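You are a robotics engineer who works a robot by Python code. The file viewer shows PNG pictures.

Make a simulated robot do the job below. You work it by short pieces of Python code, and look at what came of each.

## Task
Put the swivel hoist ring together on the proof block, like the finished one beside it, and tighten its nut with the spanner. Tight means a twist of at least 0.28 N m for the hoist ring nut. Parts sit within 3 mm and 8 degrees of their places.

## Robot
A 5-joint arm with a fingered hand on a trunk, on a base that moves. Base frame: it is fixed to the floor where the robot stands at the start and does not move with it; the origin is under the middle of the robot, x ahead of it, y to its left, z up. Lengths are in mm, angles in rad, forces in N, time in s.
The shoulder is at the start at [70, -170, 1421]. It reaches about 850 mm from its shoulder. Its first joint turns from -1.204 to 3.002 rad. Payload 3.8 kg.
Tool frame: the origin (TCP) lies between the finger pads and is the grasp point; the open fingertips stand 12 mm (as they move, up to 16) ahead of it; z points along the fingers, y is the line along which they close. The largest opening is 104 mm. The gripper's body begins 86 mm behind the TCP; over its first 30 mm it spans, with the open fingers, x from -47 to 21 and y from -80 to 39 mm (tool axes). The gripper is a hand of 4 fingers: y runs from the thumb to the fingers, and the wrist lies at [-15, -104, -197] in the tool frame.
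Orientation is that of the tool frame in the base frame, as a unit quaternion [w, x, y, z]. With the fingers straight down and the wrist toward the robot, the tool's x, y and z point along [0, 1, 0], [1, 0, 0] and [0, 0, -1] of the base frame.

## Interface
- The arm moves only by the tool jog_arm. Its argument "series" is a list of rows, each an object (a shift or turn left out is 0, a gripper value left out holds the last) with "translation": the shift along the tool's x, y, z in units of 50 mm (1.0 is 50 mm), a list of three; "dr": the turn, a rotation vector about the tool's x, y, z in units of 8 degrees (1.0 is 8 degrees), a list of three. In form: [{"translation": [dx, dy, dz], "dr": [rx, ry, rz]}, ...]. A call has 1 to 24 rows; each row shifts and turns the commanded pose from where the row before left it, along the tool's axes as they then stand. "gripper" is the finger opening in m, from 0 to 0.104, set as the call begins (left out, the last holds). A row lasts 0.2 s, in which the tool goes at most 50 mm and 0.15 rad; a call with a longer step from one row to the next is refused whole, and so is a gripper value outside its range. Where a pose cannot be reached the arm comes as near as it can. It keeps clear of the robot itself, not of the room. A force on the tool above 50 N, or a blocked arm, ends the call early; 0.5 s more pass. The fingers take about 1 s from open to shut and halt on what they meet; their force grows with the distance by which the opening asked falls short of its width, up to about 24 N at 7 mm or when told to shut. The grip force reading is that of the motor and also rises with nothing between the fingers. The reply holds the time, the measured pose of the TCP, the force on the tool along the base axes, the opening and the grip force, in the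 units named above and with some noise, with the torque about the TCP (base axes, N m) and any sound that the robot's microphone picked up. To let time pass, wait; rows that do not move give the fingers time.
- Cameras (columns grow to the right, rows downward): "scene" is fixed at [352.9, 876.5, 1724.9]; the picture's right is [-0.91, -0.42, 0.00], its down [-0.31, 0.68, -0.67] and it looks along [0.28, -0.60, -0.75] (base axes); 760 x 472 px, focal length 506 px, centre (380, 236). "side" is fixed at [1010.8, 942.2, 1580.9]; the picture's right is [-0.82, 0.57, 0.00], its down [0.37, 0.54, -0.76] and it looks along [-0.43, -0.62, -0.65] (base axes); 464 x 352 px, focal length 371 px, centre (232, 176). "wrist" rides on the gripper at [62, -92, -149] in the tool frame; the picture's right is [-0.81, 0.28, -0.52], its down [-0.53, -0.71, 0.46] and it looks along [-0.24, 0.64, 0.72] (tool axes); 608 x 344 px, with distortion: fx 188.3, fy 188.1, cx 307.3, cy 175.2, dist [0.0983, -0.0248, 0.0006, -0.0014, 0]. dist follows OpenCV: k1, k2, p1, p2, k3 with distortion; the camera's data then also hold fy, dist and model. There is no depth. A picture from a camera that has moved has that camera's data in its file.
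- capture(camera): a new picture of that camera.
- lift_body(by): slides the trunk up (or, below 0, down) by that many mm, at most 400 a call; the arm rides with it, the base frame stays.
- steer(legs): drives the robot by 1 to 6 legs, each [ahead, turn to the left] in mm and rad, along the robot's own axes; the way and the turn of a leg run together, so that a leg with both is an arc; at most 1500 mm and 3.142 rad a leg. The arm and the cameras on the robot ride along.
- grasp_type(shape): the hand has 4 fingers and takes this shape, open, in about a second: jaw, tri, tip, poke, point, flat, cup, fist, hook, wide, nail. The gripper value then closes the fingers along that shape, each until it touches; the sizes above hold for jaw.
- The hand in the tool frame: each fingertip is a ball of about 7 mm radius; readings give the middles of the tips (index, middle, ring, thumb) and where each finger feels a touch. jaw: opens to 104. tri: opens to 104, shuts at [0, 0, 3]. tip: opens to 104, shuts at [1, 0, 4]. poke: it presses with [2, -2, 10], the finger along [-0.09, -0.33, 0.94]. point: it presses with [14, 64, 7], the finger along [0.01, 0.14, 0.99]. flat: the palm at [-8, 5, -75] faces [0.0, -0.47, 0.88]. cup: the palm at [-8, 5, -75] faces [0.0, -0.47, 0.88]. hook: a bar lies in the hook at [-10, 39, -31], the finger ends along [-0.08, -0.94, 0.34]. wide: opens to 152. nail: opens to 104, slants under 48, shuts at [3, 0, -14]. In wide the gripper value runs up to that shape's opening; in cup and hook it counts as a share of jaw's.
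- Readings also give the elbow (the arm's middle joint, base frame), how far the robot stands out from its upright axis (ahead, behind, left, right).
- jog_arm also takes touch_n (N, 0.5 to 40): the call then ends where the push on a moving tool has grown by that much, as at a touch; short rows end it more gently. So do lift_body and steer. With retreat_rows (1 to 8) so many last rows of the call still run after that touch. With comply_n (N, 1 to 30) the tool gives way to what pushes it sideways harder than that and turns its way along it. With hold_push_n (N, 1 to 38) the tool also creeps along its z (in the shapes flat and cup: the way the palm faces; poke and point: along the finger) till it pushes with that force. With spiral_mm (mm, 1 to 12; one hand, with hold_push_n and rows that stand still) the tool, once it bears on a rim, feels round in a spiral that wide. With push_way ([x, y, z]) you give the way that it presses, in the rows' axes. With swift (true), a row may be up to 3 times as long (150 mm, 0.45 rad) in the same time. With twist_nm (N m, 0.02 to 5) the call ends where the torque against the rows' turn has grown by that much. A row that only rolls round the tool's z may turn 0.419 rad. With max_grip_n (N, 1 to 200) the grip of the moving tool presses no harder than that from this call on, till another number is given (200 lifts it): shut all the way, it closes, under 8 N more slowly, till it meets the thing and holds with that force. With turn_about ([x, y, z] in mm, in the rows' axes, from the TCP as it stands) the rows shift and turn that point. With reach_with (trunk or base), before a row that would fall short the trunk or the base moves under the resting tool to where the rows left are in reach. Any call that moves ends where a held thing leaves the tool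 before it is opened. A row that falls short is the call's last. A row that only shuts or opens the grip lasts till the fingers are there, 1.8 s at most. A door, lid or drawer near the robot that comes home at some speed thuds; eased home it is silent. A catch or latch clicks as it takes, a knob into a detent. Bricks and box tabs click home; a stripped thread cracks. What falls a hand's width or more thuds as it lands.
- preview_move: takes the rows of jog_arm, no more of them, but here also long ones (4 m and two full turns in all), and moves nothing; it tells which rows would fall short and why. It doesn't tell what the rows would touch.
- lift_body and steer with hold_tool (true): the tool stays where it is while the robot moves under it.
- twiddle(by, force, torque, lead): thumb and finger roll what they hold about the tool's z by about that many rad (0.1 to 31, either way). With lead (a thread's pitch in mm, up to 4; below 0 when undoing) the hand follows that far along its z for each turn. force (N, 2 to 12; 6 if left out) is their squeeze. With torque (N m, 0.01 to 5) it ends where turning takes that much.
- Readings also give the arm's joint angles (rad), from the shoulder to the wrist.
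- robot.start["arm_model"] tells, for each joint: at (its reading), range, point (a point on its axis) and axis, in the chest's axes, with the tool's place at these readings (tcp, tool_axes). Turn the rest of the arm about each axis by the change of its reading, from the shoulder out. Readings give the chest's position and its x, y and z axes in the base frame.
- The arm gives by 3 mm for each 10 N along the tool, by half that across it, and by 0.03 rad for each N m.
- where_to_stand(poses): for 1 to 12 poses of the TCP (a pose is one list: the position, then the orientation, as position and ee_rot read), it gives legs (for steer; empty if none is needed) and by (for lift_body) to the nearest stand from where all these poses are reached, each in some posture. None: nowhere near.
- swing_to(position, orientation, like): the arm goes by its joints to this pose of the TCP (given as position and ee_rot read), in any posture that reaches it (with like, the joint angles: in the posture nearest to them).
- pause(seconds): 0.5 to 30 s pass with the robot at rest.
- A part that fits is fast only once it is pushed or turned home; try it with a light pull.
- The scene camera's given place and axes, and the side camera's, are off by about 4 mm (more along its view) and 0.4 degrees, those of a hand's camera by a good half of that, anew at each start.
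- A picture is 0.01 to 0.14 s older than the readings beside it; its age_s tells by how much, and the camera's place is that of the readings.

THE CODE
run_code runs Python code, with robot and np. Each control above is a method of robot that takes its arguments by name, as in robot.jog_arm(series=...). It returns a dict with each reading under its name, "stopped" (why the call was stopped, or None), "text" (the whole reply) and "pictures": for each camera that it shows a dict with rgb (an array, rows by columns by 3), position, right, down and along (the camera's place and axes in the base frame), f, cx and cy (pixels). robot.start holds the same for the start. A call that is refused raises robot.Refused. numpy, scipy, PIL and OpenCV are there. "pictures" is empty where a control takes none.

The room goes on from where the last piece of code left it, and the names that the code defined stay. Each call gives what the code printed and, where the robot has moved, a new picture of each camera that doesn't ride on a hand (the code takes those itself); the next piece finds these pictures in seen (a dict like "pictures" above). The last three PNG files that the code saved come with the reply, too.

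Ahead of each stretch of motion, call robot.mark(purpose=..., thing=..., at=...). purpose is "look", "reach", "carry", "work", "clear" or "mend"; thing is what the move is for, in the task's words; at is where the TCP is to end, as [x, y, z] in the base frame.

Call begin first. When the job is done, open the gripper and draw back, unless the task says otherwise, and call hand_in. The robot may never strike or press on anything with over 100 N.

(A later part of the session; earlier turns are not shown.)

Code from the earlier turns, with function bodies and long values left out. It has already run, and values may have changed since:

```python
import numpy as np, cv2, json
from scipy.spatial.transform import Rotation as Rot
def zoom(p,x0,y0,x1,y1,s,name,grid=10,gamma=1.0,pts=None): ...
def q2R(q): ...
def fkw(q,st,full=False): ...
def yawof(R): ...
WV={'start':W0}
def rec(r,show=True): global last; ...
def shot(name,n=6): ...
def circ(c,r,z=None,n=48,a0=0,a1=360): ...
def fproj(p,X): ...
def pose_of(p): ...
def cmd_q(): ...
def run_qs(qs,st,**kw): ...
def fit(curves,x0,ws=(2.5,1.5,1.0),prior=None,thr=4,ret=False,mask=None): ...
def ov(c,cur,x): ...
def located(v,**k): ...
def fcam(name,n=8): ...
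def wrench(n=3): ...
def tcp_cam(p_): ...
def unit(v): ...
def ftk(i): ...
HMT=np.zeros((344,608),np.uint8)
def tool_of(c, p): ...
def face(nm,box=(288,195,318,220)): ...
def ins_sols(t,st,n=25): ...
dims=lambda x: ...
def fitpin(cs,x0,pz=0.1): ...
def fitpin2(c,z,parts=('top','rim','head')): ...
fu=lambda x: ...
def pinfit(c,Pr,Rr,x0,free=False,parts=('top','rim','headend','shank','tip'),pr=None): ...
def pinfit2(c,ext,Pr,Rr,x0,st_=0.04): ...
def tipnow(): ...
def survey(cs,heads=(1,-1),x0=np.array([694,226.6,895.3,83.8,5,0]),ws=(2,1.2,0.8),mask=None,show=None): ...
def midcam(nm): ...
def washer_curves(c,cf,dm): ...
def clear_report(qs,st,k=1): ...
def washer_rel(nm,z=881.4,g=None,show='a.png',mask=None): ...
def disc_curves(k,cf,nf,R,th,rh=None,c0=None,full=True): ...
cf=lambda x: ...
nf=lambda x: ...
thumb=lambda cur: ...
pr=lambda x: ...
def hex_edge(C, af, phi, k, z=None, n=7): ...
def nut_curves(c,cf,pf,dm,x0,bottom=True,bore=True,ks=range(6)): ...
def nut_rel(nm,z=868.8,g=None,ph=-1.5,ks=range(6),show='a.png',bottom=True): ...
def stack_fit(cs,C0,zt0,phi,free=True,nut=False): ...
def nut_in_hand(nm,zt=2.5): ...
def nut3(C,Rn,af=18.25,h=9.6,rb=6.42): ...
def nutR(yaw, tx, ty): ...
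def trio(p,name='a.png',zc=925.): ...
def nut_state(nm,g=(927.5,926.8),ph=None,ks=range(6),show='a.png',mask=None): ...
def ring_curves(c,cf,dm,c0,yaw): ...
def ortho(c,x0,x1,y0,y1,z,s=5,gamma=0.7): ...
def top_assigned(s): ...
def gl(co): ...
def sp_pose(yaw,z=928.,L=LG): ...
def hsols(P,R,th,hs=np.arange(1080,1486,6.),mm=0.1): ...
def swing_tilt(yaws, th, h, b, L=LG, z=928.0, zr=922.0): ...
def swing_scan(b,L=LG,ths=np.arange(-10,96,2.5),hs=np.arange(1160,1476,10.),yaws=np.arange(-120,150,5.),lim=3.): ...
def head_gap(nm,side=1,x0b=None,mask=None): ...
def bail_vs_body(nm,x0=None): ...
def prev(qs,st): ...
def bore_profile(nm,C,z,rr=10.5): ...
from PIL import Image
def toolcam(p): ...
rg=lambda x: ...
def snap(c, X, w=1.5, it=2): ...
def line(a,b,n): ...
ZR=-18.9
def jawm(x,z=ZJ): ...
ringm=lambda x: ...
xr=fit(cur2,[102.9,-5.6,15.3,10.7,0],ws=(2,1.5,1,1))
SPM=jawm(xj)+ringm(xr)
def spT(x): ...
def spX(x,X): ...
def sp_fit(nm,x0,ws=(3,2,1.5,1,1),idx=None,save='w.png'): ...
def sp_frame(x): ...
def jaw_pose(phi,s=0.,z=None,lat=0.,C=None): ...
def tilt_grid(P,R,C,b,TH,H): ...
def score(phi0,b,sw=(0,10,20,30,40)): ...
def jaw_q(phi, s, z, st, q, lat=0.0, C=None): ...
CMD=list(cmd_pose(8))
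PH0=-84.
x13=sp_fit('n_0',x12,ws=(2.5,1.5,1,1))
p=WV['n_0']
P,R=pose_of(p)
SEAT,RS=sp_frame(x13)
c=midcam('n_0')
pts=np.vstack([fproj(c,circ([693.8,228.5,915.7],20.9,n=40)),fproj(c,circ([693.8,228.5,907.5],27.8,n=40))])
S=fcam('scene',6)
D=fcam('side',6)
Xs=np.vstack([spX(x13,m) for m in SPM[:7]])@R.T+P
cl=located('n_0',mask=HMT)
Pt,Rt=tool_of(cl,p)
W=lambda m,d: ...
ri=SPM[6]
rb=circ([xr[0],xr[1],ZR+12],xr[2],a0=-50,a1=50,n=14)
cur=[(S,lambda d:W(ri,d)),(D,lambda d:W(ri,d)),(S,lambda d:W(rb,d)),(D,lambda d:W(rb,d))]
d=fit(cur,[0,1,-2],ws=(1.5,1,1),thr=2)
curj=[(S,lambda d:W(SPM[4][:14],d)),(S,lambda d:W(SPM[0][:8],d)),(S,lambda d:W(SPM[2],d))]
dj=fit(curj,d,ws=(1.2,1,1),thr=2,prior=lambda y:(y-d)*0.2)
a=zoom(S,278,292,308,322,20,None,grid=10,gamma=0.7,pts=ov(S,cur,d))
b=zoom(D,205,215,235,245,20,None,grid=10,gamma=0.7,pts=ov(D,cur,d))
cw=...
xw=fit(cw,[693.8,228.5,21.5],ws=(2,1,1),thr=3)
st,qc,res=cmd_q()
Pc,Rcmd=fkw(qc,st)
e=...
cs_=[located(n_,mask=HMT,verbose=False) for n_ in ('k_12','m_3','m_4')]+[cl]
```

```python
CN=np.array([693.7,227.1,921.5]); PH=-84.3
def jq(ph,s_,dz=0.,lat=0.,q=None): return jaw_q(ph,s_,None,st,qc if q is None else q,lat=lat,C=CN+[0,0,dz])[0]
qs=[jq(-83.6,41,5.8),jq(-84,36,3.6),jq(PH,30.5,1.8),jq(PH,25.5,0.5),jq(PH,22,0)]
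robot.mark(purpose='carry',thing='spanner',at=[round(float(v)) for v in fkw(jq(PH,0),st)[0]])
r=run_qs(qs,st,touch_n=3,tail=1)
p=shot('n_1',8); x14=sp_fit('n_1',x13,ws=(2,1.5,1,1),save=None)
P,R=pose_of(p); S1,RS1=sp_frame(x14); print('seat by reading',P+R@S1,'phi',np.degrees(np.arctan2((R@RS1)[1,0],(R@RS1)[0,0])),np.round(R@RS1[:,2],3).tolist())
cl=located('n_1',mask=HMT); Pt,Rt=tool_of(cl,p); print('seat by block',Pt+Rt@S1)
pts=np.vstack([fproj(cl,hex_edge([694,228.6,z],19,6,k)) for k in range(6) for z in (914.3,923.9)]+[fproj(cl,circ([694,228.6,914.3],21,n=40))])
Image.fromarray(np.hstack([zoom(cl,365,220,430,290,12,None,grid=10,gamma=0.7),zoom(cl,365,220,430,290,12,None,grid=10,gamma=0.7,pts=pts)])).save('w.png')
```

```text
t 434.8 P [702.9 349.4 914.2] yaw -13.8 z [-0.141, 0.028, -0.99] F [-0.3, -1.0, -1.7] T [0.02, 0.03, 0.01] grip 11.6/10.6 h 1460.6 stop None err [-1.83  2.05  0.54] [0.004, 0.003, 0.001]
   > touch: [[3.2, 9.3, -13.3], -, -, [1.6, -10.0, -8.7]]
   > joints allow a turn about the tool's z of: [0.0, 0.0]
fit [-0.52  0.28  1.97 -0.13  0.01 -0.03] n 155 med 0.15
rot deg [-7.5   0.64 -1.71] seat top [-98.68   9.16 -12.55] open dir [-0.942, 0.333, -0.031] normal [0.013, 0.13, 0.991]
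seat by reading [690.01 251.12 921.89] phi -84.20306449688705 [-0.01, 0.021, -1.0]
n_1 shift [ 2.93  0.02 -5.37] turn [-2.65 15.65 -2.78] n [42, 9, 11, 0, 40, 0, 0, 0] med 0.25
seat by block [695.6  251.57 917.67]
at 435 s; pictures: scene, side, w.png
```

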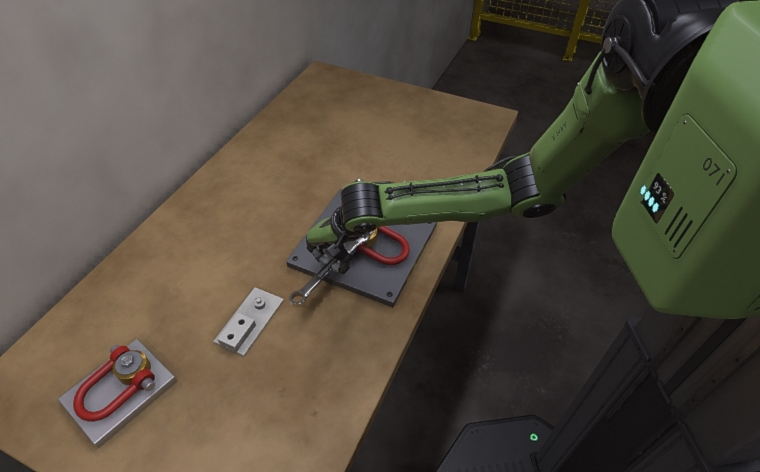

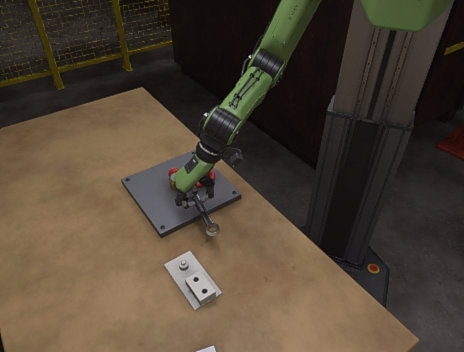

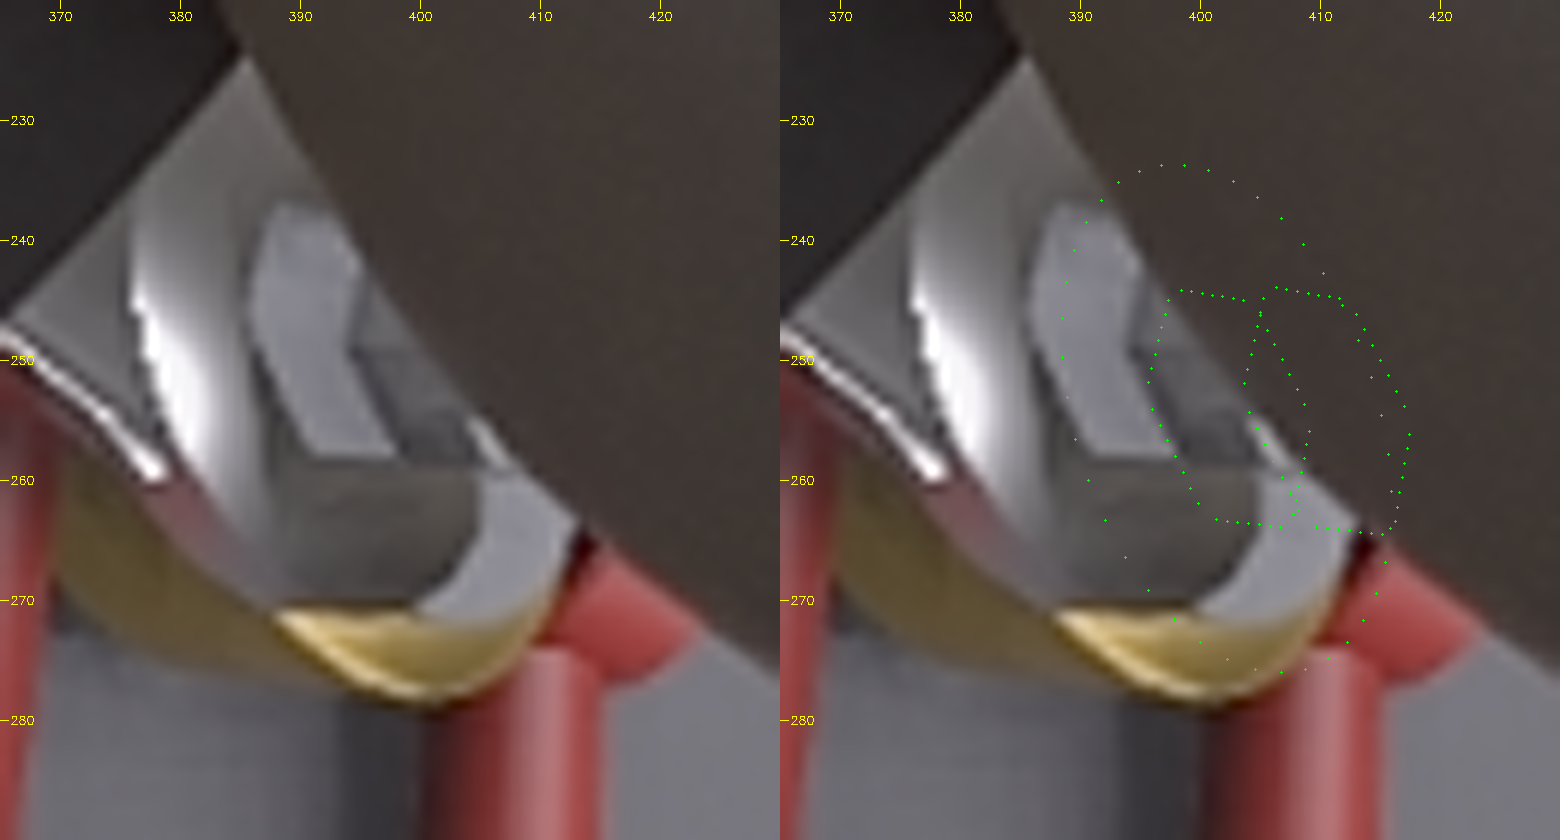

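```python
def nut_in_jaw(nm,xs,x0=None,zw=914.3,dzt=-1.8,ph=6.,parts=('b','t','w'),save='w.png'):
    p=WV[nm]; P,R=pose_of(p); P=P+[0,0,dzt]; c=toolcam(p); S1,RS1=sp_frame(xs)
    T=lambda X:(X-P)@R
    cur=[]
    if 'b' in parts: cur+=[(c,(lambda k:lambda x:T(hex_edge([x[0],x[1],zw+x[2]],19,ph+x[3],k,n=7)))(k)) for k in (1,2)]
    if 'w' in parts: cur+=[(c,lambda x:T(circ([x[0],x[1],zw+x[2]],21,a0=185,a1=255,n=14))),(c,lambda x:T(circ([x[0],x[1],907.5+x[2]],27.5,a0=150,a1=225,n=14)))]
    x=fit(cur,[693,228.6,0,0] if x0 is None else x0,ws=(2.5,1.5,1,1),thr=2,prior=lambda y:[y[2]*0.5,y[3]*0.3])
    W=R@RS1; d=W.T@(np.r_[x[:2],zw+x[2]]-(P+R@S1)); print('nut foot in jaw frame (ahead, right, below mid)',d,'seat',P+R@S1,'phi',np.degrees(np.arctan2(W[1,0],W[0,0])))
    pts=np.vstack([ov(c,cur,x)]+[fproj(c,T(hex_edge([x[0],x[1],zw+x[2]+9.6],19,ph+x[3],k))) for k in range(6)]+[fproj(c,spX(xs,m)) for m in SPM[:5]])
    Image.fromarray(np.hstack([zoom(p,365,220,430,290,12,None,grid=10,gamma=0.7),zoom(p,365,220,430,290,12,None,grid=10,gamma=0.7,pts=pts)])).save(save)
    return x,d
xn,d=nut_in_jaw('n_1',x14)
print(CMD[0],pose_of(WV['n_1'])[0],WV['n_1']['position'],tcp_cam(WV['n_1'])['position'])
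```

```text
fit [692.32 228.06   0.35   0.13] n 40 med 0.14
nut foot in jaw frame (ahead, right, below mid) [23.28 -0.    4.94] seat [690.01 251.12 920.09] phi -84.20306449688705
[704.73 347.35 913.66] [702.9 349.4 914.2] [ 652.8  427.  1075.5] [ 649.8   426.32 1075.06]
at 435 s; pictures: w.png
```

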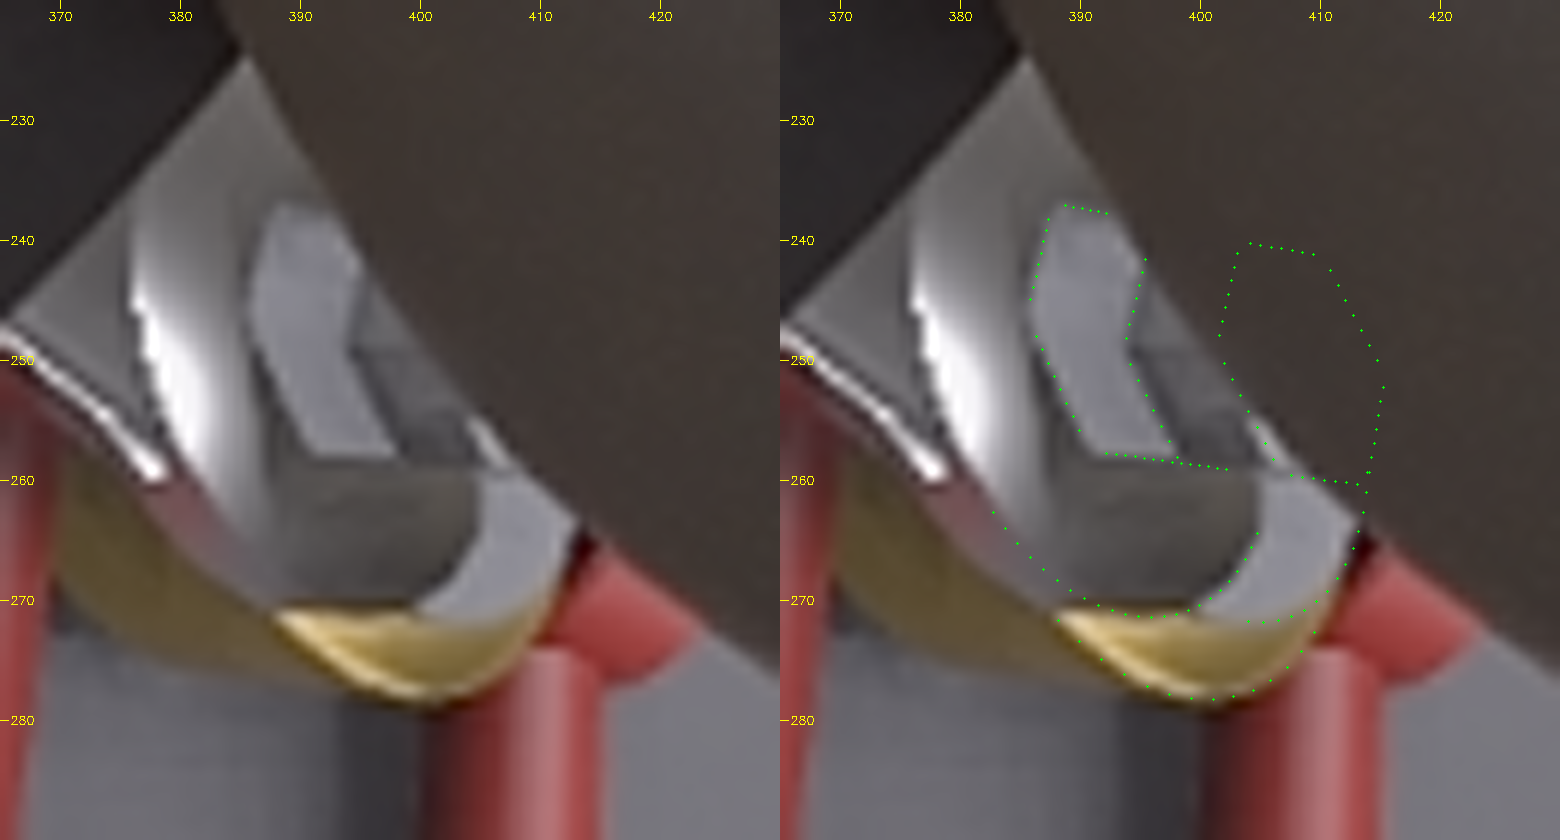

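```python
qs=[jq(PH,s_) for s_ in (19,16,13,9.5,6,3,0.5,-1.3)]
r=run_qs(qs,st,touch_n=3,tail=2)
p=shot('n_2',8); x15=sp_fit('n_2',x14,ws=(2,1.5,1,1),save=None)
xn,d=nut_in_jaw('n_2',x15,x0=xn,parts=('w',))
```

```text
t 437.3 P [708.5 326.6 911.9] yaw -13.9 z [-0.121, -0.001, -0.993] F [-0.5, 1.7, -2.5] T [-0.04, 0.03, 0.04] grip 11.5/12.3 h 1460.1 stop stopped in row 10: the force on the tool changed by as much as was asked; the commanded pose now lies on the row's line, as far along as the tool got err [0.86 0.79 0.2 ] [-0.001, 0.002, 0.001]
   > mean force: [0.87, 3.52, -1.23]
   > touch: [[2.9, 8.1, -13.1], -, -, [3.0, -10.9, -8.7]]
   > joints allow a turn about the tool's z of: [0.0, 0.0]
   > stopped in row 10: the force on the tool changed by as much as was asked; the commanded pose now lies on the row's line, as far along as the tool got
fit [ 0.33  0.17  1.69 -0.13  0.01 -0.02] n 155 med 0.25
rot deg [-7.17  0.77 -0.96] seat top [-97.97   7.77 -12.47] open dir [-0.947, 0.321, -0.027] normal [0.014, 0.125, 0.992]
fit [693.94 227.29  -0.2    0.  ] n 21 med 0.13
nut foot in jaw frame (ahead, right, below mid) [2.23 0.58 6.41] seat [694.28 229.6  920.5 ] phi -84.92270953505346
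at 437 s; pictures: scene, side, w.png
```

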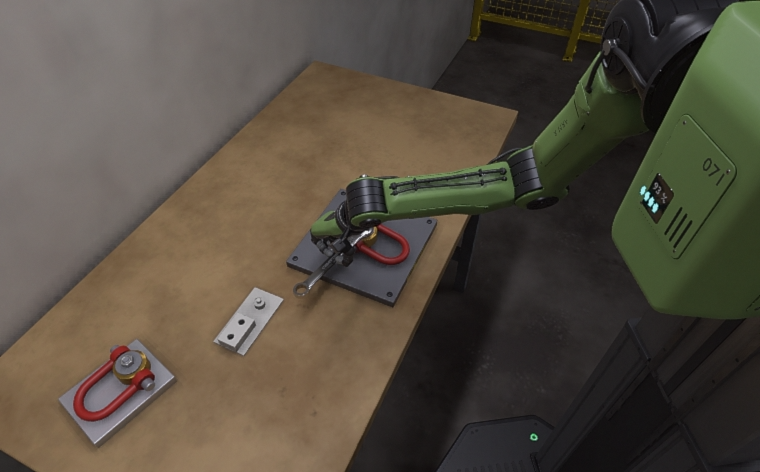

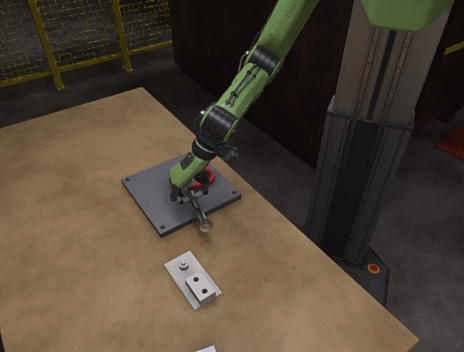

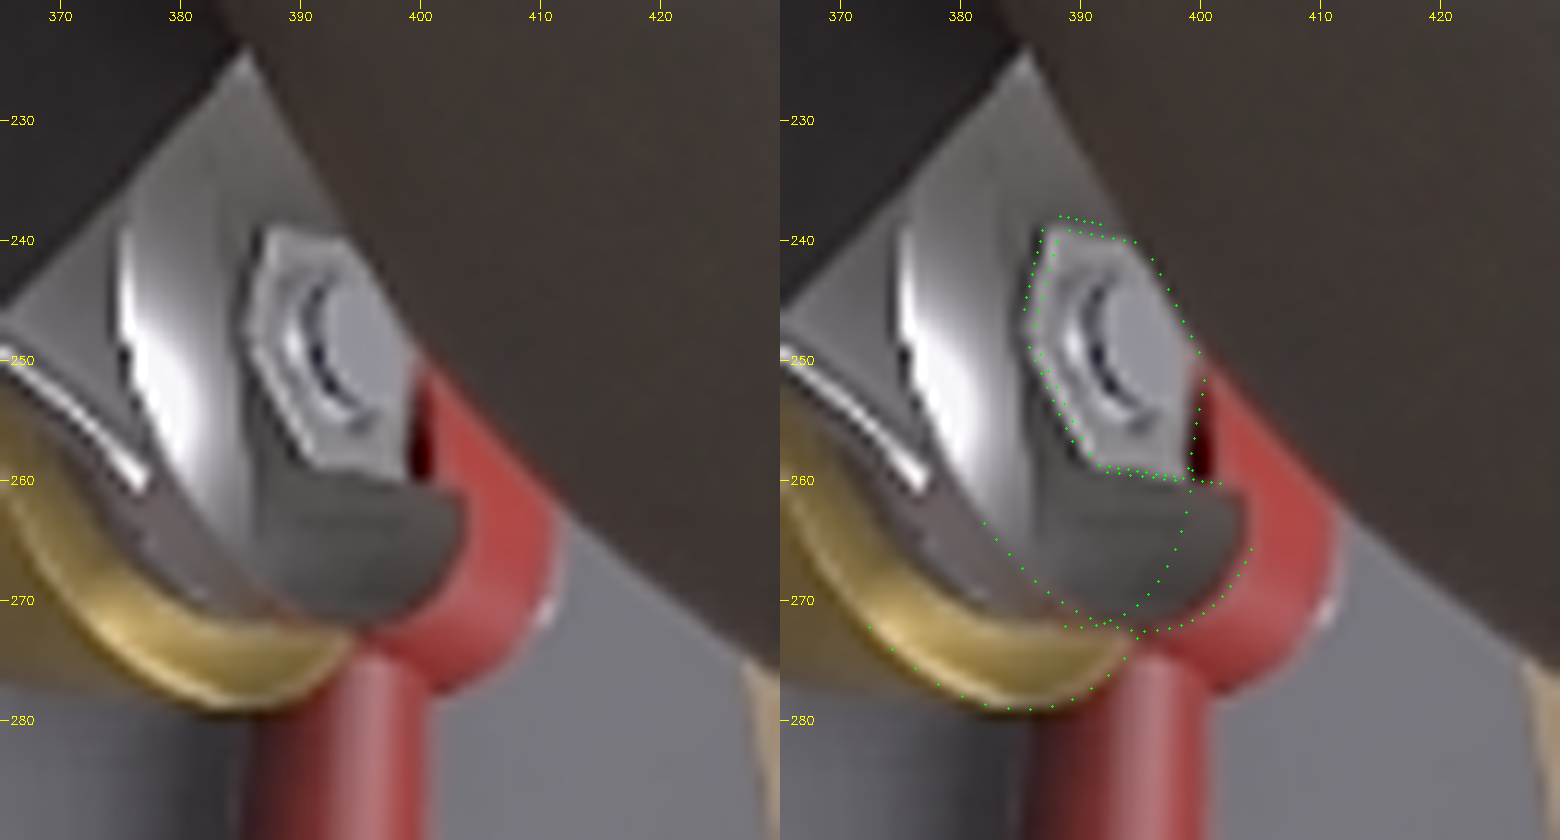

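```python
st,qc,res=cmd_q(); print(res)
SEAT,RS=sp_frame(x15)
Pc,Rcmd=fkw(qc,st); CN=Pc+Rcmd@SEAT; W=Rcmd@RS; PHc=np.degrees(np.arctan2(W[1,0],W[0,0])); print(CN,PHc)
TQ=[]
def twist(r=None):
    r=r or last; P=np.array(r['position']); R=q2R(r['ee_rot']); F=np.array(r.get('mean force',r['force'])); T=np.array(r['ft_torque'])
    rr=P-np.array([694,228.6,920.]); tq=np.cross(rr,F)[2]/1000+T[2]; u=unit(np.r_[rr[:2],0])
    print('yaw %.1f twist %.3f (by force %.3f, Tz %.3f) radial %.2f Fz %.2f'%(yawof(R),tq,np.cross(rr,F)[2]/1000,T[2],F@u,F[2])); TQ.append((yawof(R),tq)); return tq
robot.mark(purpose='work',thing='hoist ring nut',at=[round(float(v)) for v in fkw(jq(PHc-30,0),st)[0]])
qs=[jq(PHc-a,0) for a in np.arange(1,11)*1.25]
r=run_qs(qs,st,touch_n=3,tail=3); twist()
p=shot('n_3',6); x16=sp_fit('n_3',x15,ws=(3,2,1.5,1,1))
```

```text
[-0.03  0.1  -0.05 -0.17 -0.13 -0.07]
[693.23 228.91 921.92] -85.00334409960054
t 440.1 P [727.5 321.3 914.2] yaw -26.2 z [-0.139, 0.061, -0.988] F [-0.6, 4.0, -2.5] T [-0.05, 0.02, 0.08] grip 11.1/11.9 h 1460.1 stop None err [-0.54  0.48 -0.01] [-0.001, 0.0, 0.001]
   > mean force: [-0.71, 3.85, -1.99]
   > touch: [[2.5, 8.5, -13.1], -, -, [3.8, -10.8, -8.0]]
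   > joints allow a turn about the tool's z of: [0.0, 0.0]
yaw -26.2 twist 0.275 (by force 0.195, Tz 0.080) radial 3.38 Fz -1.99
fit [ 0.2  -0.18  1.63 -0.15  0.01 -0.03] n 147 med 0.24
rot deg [-8.45  0.79 -1.79] seat top [-97.94   8.79 -12.79] open dir [-0.942, 0.334, -0.034] normal [0.016, 0.147, 0.989]
at 440 s; pictures: scene, side, w.png
```

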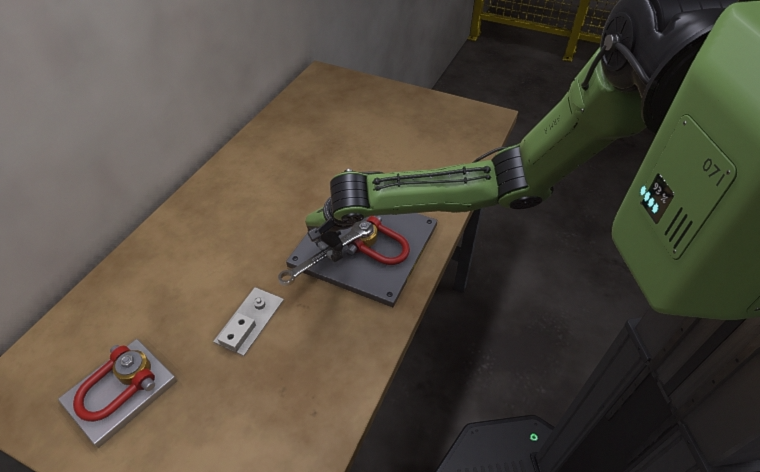

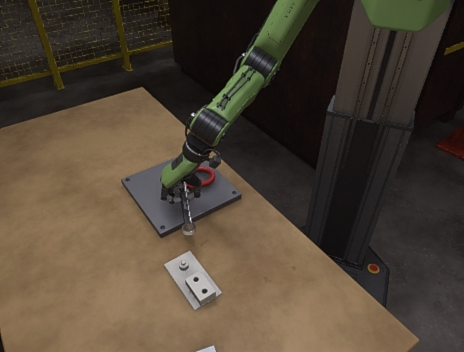

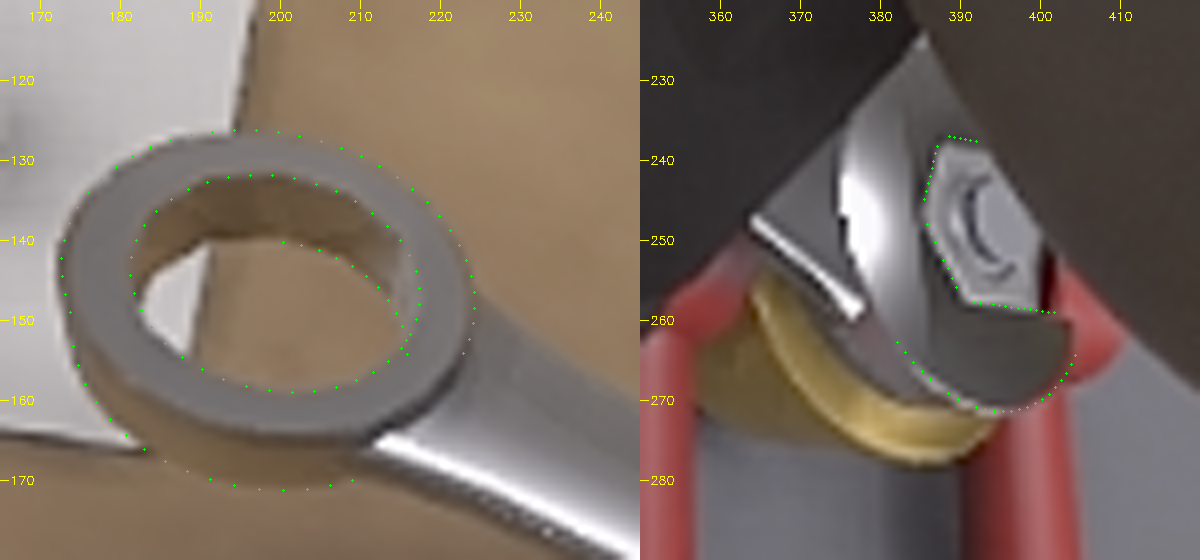

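```python
qs=[jq(PHc-12.5-a,0.5*min(1,a/4)) for a in np.arange(1,9)*1.0]
r=run_qs(qs,st,touch_n=2.5,tail=4); twist()
p=shot('n_4',6); x17=sp_fit('n_4',x16,ws=(3,2,1.5,1,1))
```

```text
t 442.7 P [741.4 315.9 915. ] yaw -34.1 z [-0.14, 0.097, -0.985] F [-1.4, 4.2, -2.6] T [-0.07, -0.01, 0.01] grip 11.1/11.9 h 1460.1 stop None err [ 0.85  0.21 -0.26] [-0.001, -0.0, 0.003]
   > mean force: [-0.7, 4.26, -2.32]
   > touch: [[2.9, 7.6, -12.7], -, -, [1.5, -11.5, -7.9]]
   > joints allow a turn about the tool's z of: [0.0, 0.0]
yaw -34.1 twist 0.273 (by force 0.263, Tz 0.010) radial 3.41 Fz -2.32
fit [-0.21 -0.37  1.76 -0.16  0.02 -0.03] n 149 med 0.14
rot deg [-9.28  1.1  -1.57] seat top [-98.41   8.19 -12.22] open dir [-0.943, 0.33, -0.034] normal [0.021, 0.161, 0.987]
at 443 s; pictures: scene, side, w.png
```

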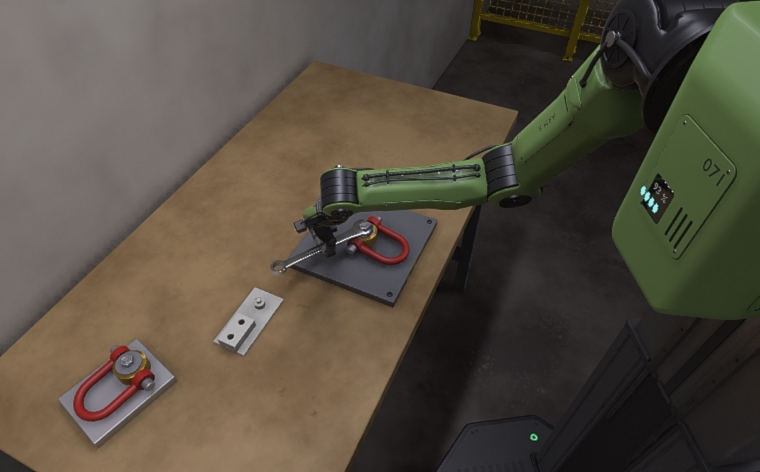

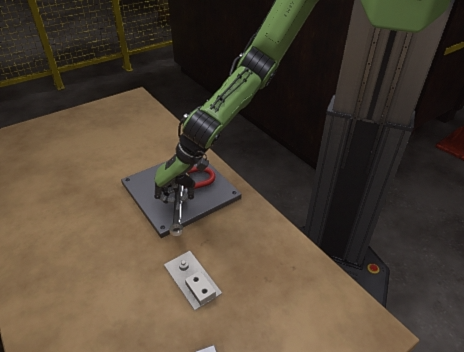

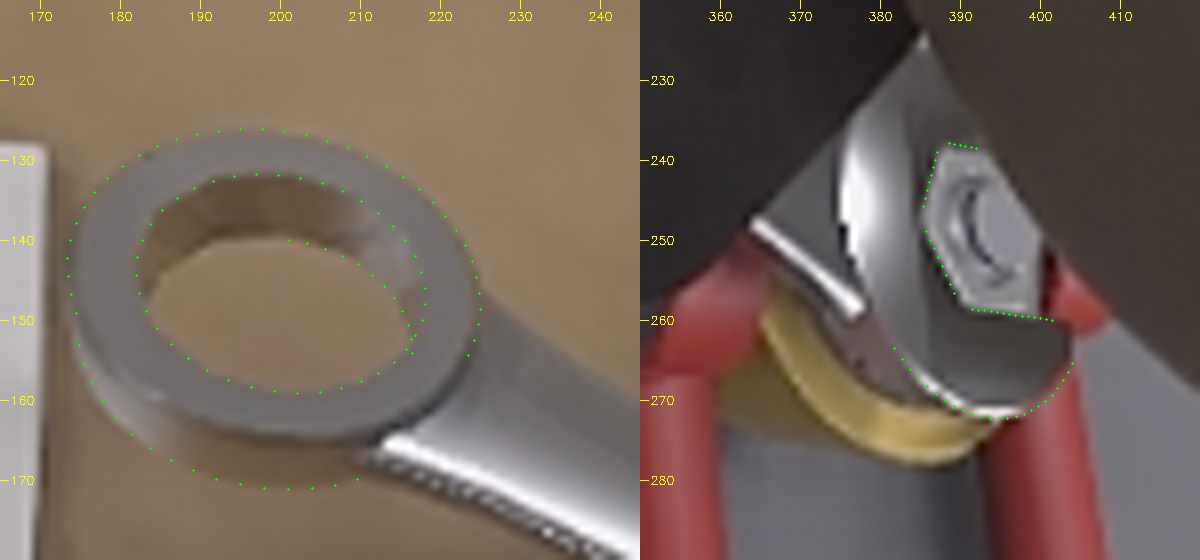

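```python
qs=[jq(PHc-20.5-a,0.5+0.4*min(1,a/6),dz=-0.5*min(1,a/6)) for a in np.arange(1,13)*1.25]
r=run_qs(qs,st,touch_n=2.5,tail=4); twist()
p=shot('n_5',6); x18=sp_fit('n_5',x17,ws=(3,2,1.5,1,1))
```

```text
t 446.1 P [762.4 302.6 916.2] yaw -49.4 z [-0.123, 0.154, -0.98] F [-1.9, 4.1, -1.6] T [-0.02, 0.01, 0.04] grip 11.4/12.1 h 1460.1 stop None err [0.92 1.61 0.87] [0.001, 0.0, -0.003]
   > mean force: [-1.25, 3.8, -1.65]
   > touch: [[1.7, 8.4, -12.0], -, -, [1.7, -10.9, -6.4]]
   > joints allow a turn about the tool's z of: [0.0, 0.0]
yaw -49.4 twist 0.392 (by force 0.352, Tz 0.040) radial 1.94 Fz -1.65
fit [-0.16 -0.18  2.23 -0.19  0.01 -0.05] n 161 med 0.14
rot deg [-10.95   0.71  -2.77] seat top [-98.1   10.31 -12.9 ] open dir [-0.936, 0.348, -0.051] normal [0.017, 0.19, 0.982]
at 446 s; pictures: scene, side, w.png
```

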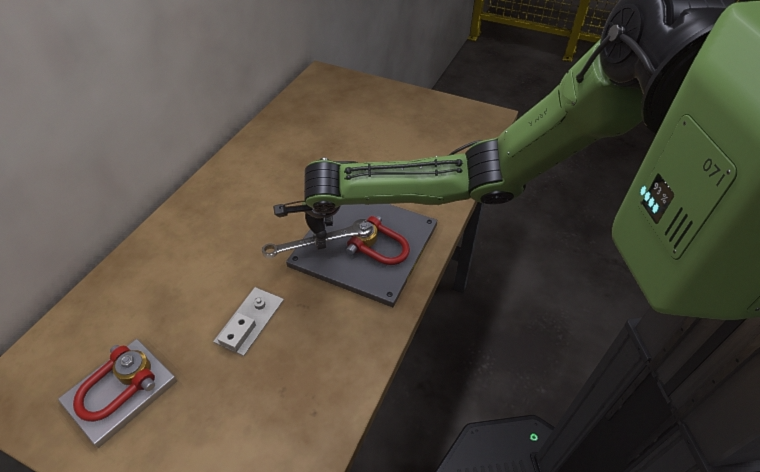

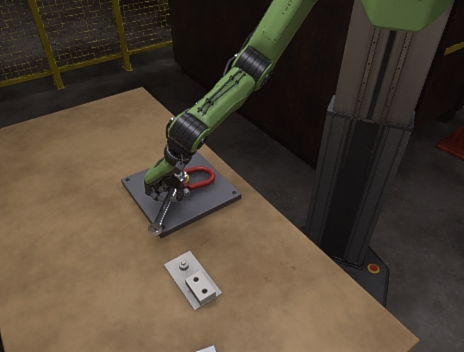

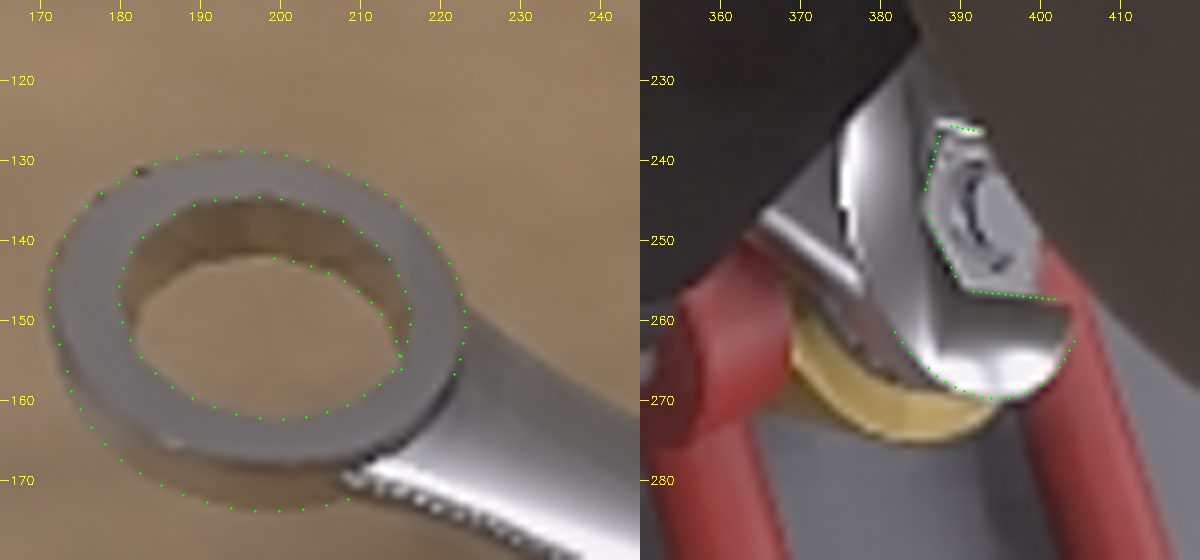

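```python
F,T=wrench(3)
P=np.array(last['position']); rr=P-np.array([694,228.6,920.]); print('twist',np.cross(rr,F)[2]/1000+T[2],'by force',np.cross(rr,F)[2]/1000,'radial',F@unit(np.r_[rr[:2],0]))
print(last['text'])
```

```text
F [-1.21  3.9  -2.1 ] T [0.013, 0.017, 0.017] | tool F [ 1.6  -3.26  2.81] T [0.021, -0.007, -0.015]
twist 0.373482 by force 0.3568153333333333 radial 2.0354084395909067
clock: 447.6
position: [762.5, 302.5, 916.2]
ee_rot: [-0.094, 0.933, 0.345, -0.031]
force: [-1.4, 3.8, -1.2]
mean force: [-1.02, 3.84, -2.29]
ft_torque: [0.01, 0.04, 0.01]
grip_width: 11.4
gripper_force: 11.7
shape: nail
fingertips: [[3.1, 12.7, -13.1], [-7.9, -1.3, -57.9], [-24.4, -3.9, -66.2], [3.1, -16.3, -14.2]]
touch: [[1.1, 8.5, -10.7], -, -, [2.5, -11.1, -7.0]]
joint angles: [0.204, 0.445, 0.0, 1.312, 0.0, -1.431, 1.361]
elbow: [450.1, 224.7, 1168.9]
trunk travel left (down, up): [-912.0, 28.0]
robot x, y, heading: [140.9, 401.5, 0.57]
stands out: [533.0, 272.0, 309.0, 481.0]
chest position: [143.4, 404.0, 1460.1]
chest axes: [[0.8415, 0.5402, -0.0004], [-0.5402, 0.8415, -0.0003], [0.0002, 0.0005, 1.0]]
at 448 s; pictures: scene, side
```

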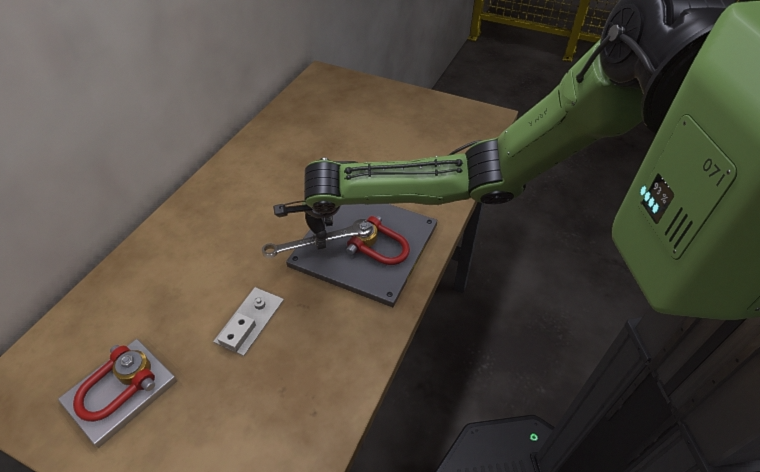

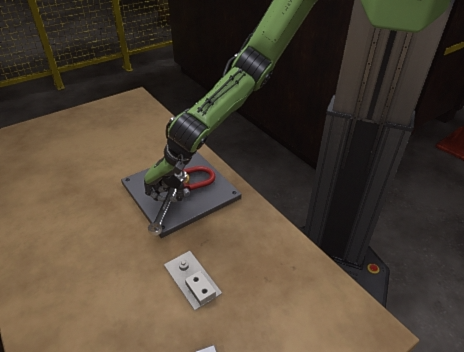

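```python
qs=[jq(PHc-35.5-a,0.9,dz=-0.5-1.3*min(1,a/3.75)) for a in np.arange(1,10)*1.25]
r=run_qs(qs,st,touch_n=2.5,tail=4); twist()
p=shot('n_6',6); x19=sp_fit('n_6',x18,ws=(3,2,1.5,1,1))
```

```text
t 450.4 P [773.8 287.8 913.3] yaw -60.2 z [-0.102, 0.181, -0.978] F [0.0, 4.6, -0.7] T [-0.02, -0.02, 0.08] grip 11.5/12.0 h 1460.1 stop None err [-0.36  1.46 -0.35] [0.003, 0.001, 0.005]
   > mean force: [-0.11, 4.53, -1.16]
   > touch: [[2.3, 7.9, -11.9], -, -, [4.7, -11.7, -7.7]]
   > joints allow a turn about the tool's z of: [0.0, 0.0]
yaw -60.2 twist 0.448 (by force 0.368, Tz 0.080) radial 2.61 Fz -1.16
fit [-0.14 -0.19  2.13 -0.19 -0.   -0.06] n 156 med 0.15
rot deg [-11.01  -0.25  -3.16] seat top [-97.94  10.81 -14.78] open dir [-0.933, 0.353, -0.068] normal [0.001, 0.191, 0.982]
at 450 s; pictures: scene, side, w.png
```

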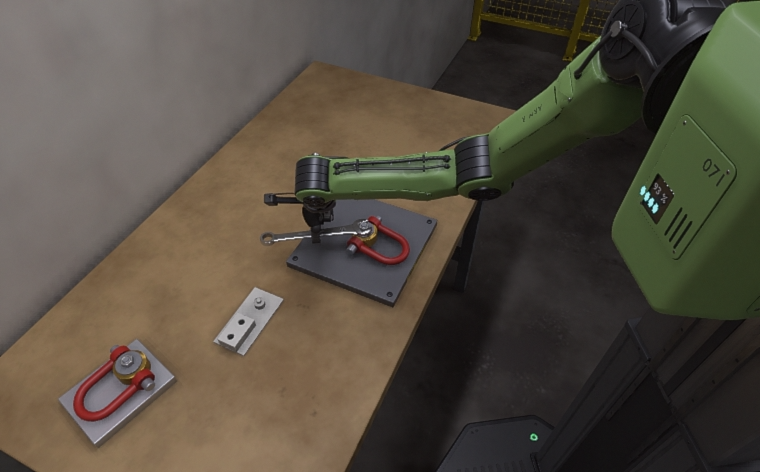

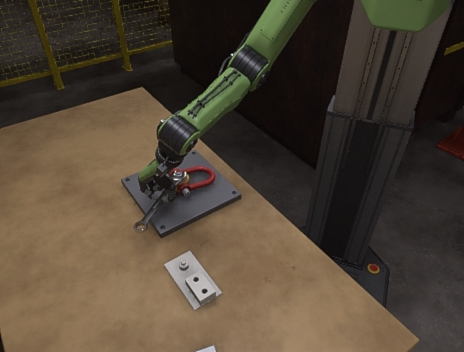

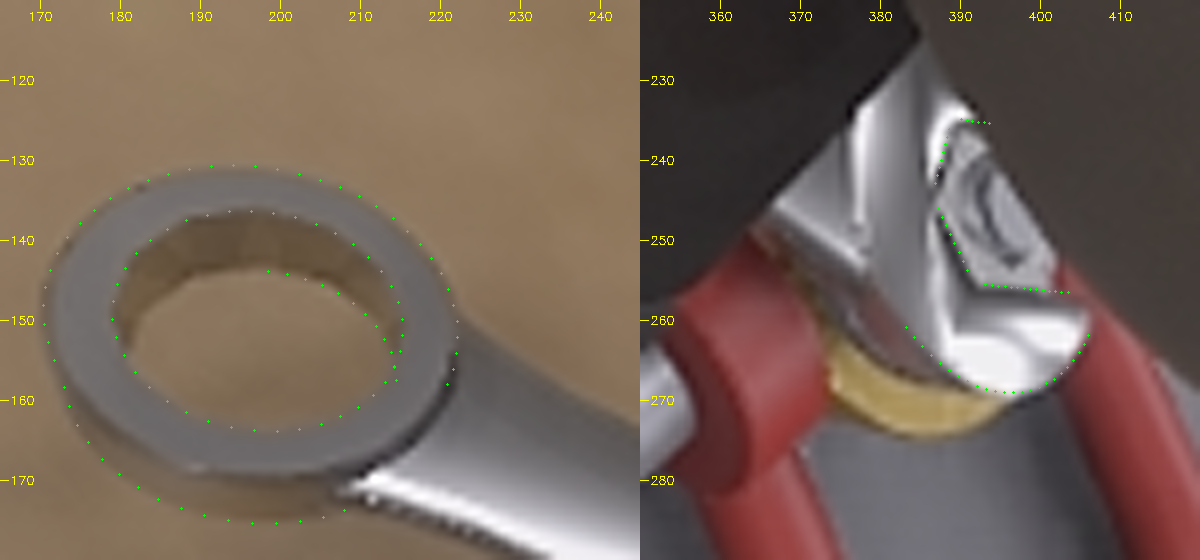

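```python
PHe=PHc-46.75
robot.mark(purpose='clear',thing='hoist ring nut',at=[round(float(v)) for v in fkw(jq(PHe+3,35,dz=3),st)[0]])
qs=[jq(PHe+1.5,1.4,dz=-1.8),jq(PHe+3.0,2.2,dz=-1.6)]
r=run_qs(qs,st,tail=2); twist()
p=shot('n_7',6); x20=sp_fit('n_7',x19,ws=(3,2,1.5,1,1))
```

```text
t 451.3 P [771.6 290.8 913.9] yaw -57.8 z [-0.111, 0.175, -0.978] F [0.1, 0.1, -0.9] T [0.04, 0.01, 0.01] grip 11.8/12.2 h 1460.1 stop None err [-0.28 -0.71 -0.19] [-0.0, 0.005, -0.005]
   > mean force: [0.18, 0.6, -1.47]
   > touch: [[2.7, 8.4, -13.0], -, -, [0.1, -8.8, -7.4]]
   > joints allow a turn about the tool's z of: [0.0, 0.0]
yaw -57.8 twist 0.045 (by force 0.035, Tz 0.010) radial 0.52 Fz -1.47
fit [-0.24  0.15  1.92 -0.19  0.   -0.04] n 157 med 0.14
rot deg [-11.14   0.22  -2.07] seat top [-98.3    9.32 -14.  ] open dir [-0.94, 0.336, -0.059] normal [0.007, 0.193, 0.981]
at 451 s; pictures: scene, side, w.png
```

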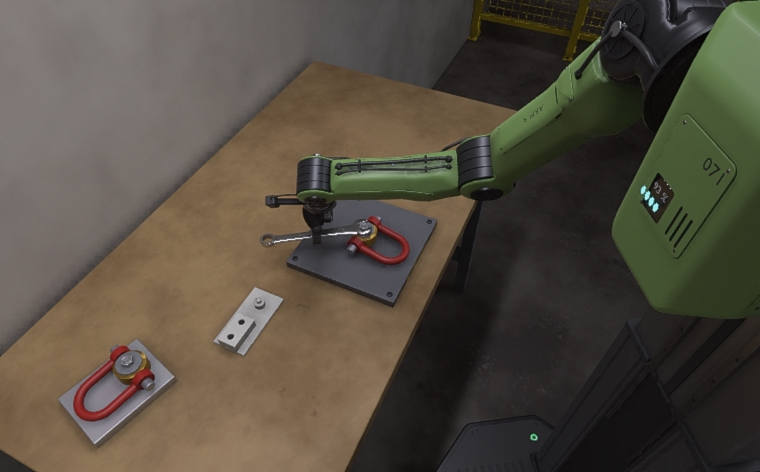

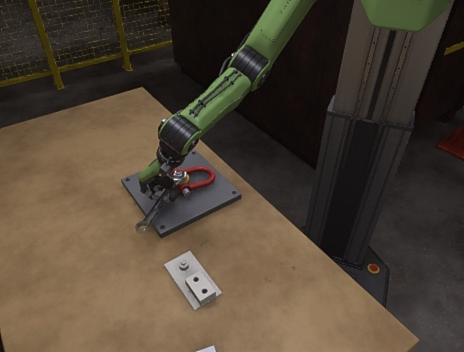

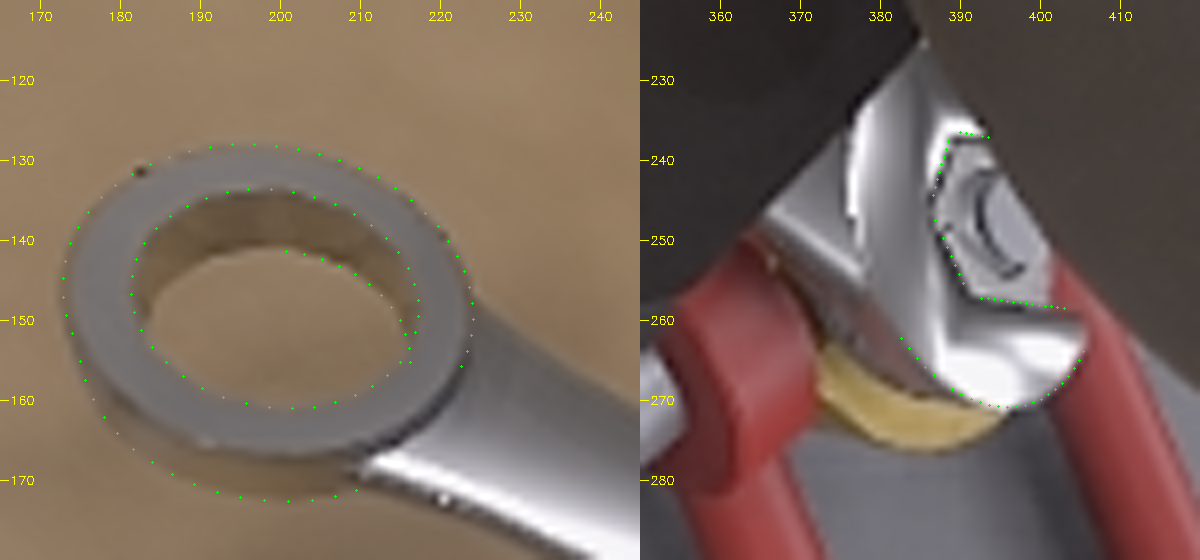

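```python
st,qc,res=cmd_q(); SEAT,RS=sp_frame(x20)
Pc,Rcmd=fkw(qc,st); CN=Pc+Rcmd@SEAT; W=Rcmd@RS; PHc=np.degrees(np.arctan2(W[1,0],W[0,0])); print(CN,PHc,res)
qs=[jq(PHc,s_,dz=z_) for s_,z_ in ((3,0.2),(7,0.4),(11.5,0.7),(16,1),(20.5,2),(24.5,4),(28,7))]
for x in qs[::2]: print(fkw(x,st)[0],x)
r=run_qs(qs,st,touch_n=3.5)
p=shot('n_8',6); x21=sp_fit('n_8',x20,ws=(3,2,1.5,1,1))
```

```text
[695.4  228.41 921.53] -127.5752986369382 [-0.04 -0.22  0.11  0.46  0.13  0.06]
[773.52 293.69 913.15] [ 0.28  0.44  1.19 -1.46  1.45]
[778.69 300.51 914.18] [ 0.31  0.44  1.16 -1.45  1.44]
[784.16 307.73 916.04] [ 0.33  0.43  1.14 -1.44  1.44]
[788.73 313.72 921.4 ] [ 0.35  0.42  1.13 -1.45  1.43]
t 453.1 P [789.7 314.  922.3] yaw -57.5 z [-0.132, 0.203, -0.97] F [0.4, -0.5, -2.2] T [-0.02, -0.02, -0.01] grip 11.9/11.7 h 1460.1 stop None err [0.97 0.28 0.9 ] [-0.002, 0.003, 0.0]
   > touch: [[3.2, 8.4, -12.6], -, -, [0.0, -9.4, -6.6]]
   > joints allow a turn about the tool's z of: [0.0, 0.0]
fit [-0.15  0.16  1.82 -0.22  0.03 -0.04] n 152 med 0.16
rot deg [-12.41   1.51  -2.04] seat top [-98.28   9.41 -12.03] open dir [-0.941, 0.336, -0.045] normal [0.03, 0.214, 0.976]
at 453 s; pictures: scene, side, w.png
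```

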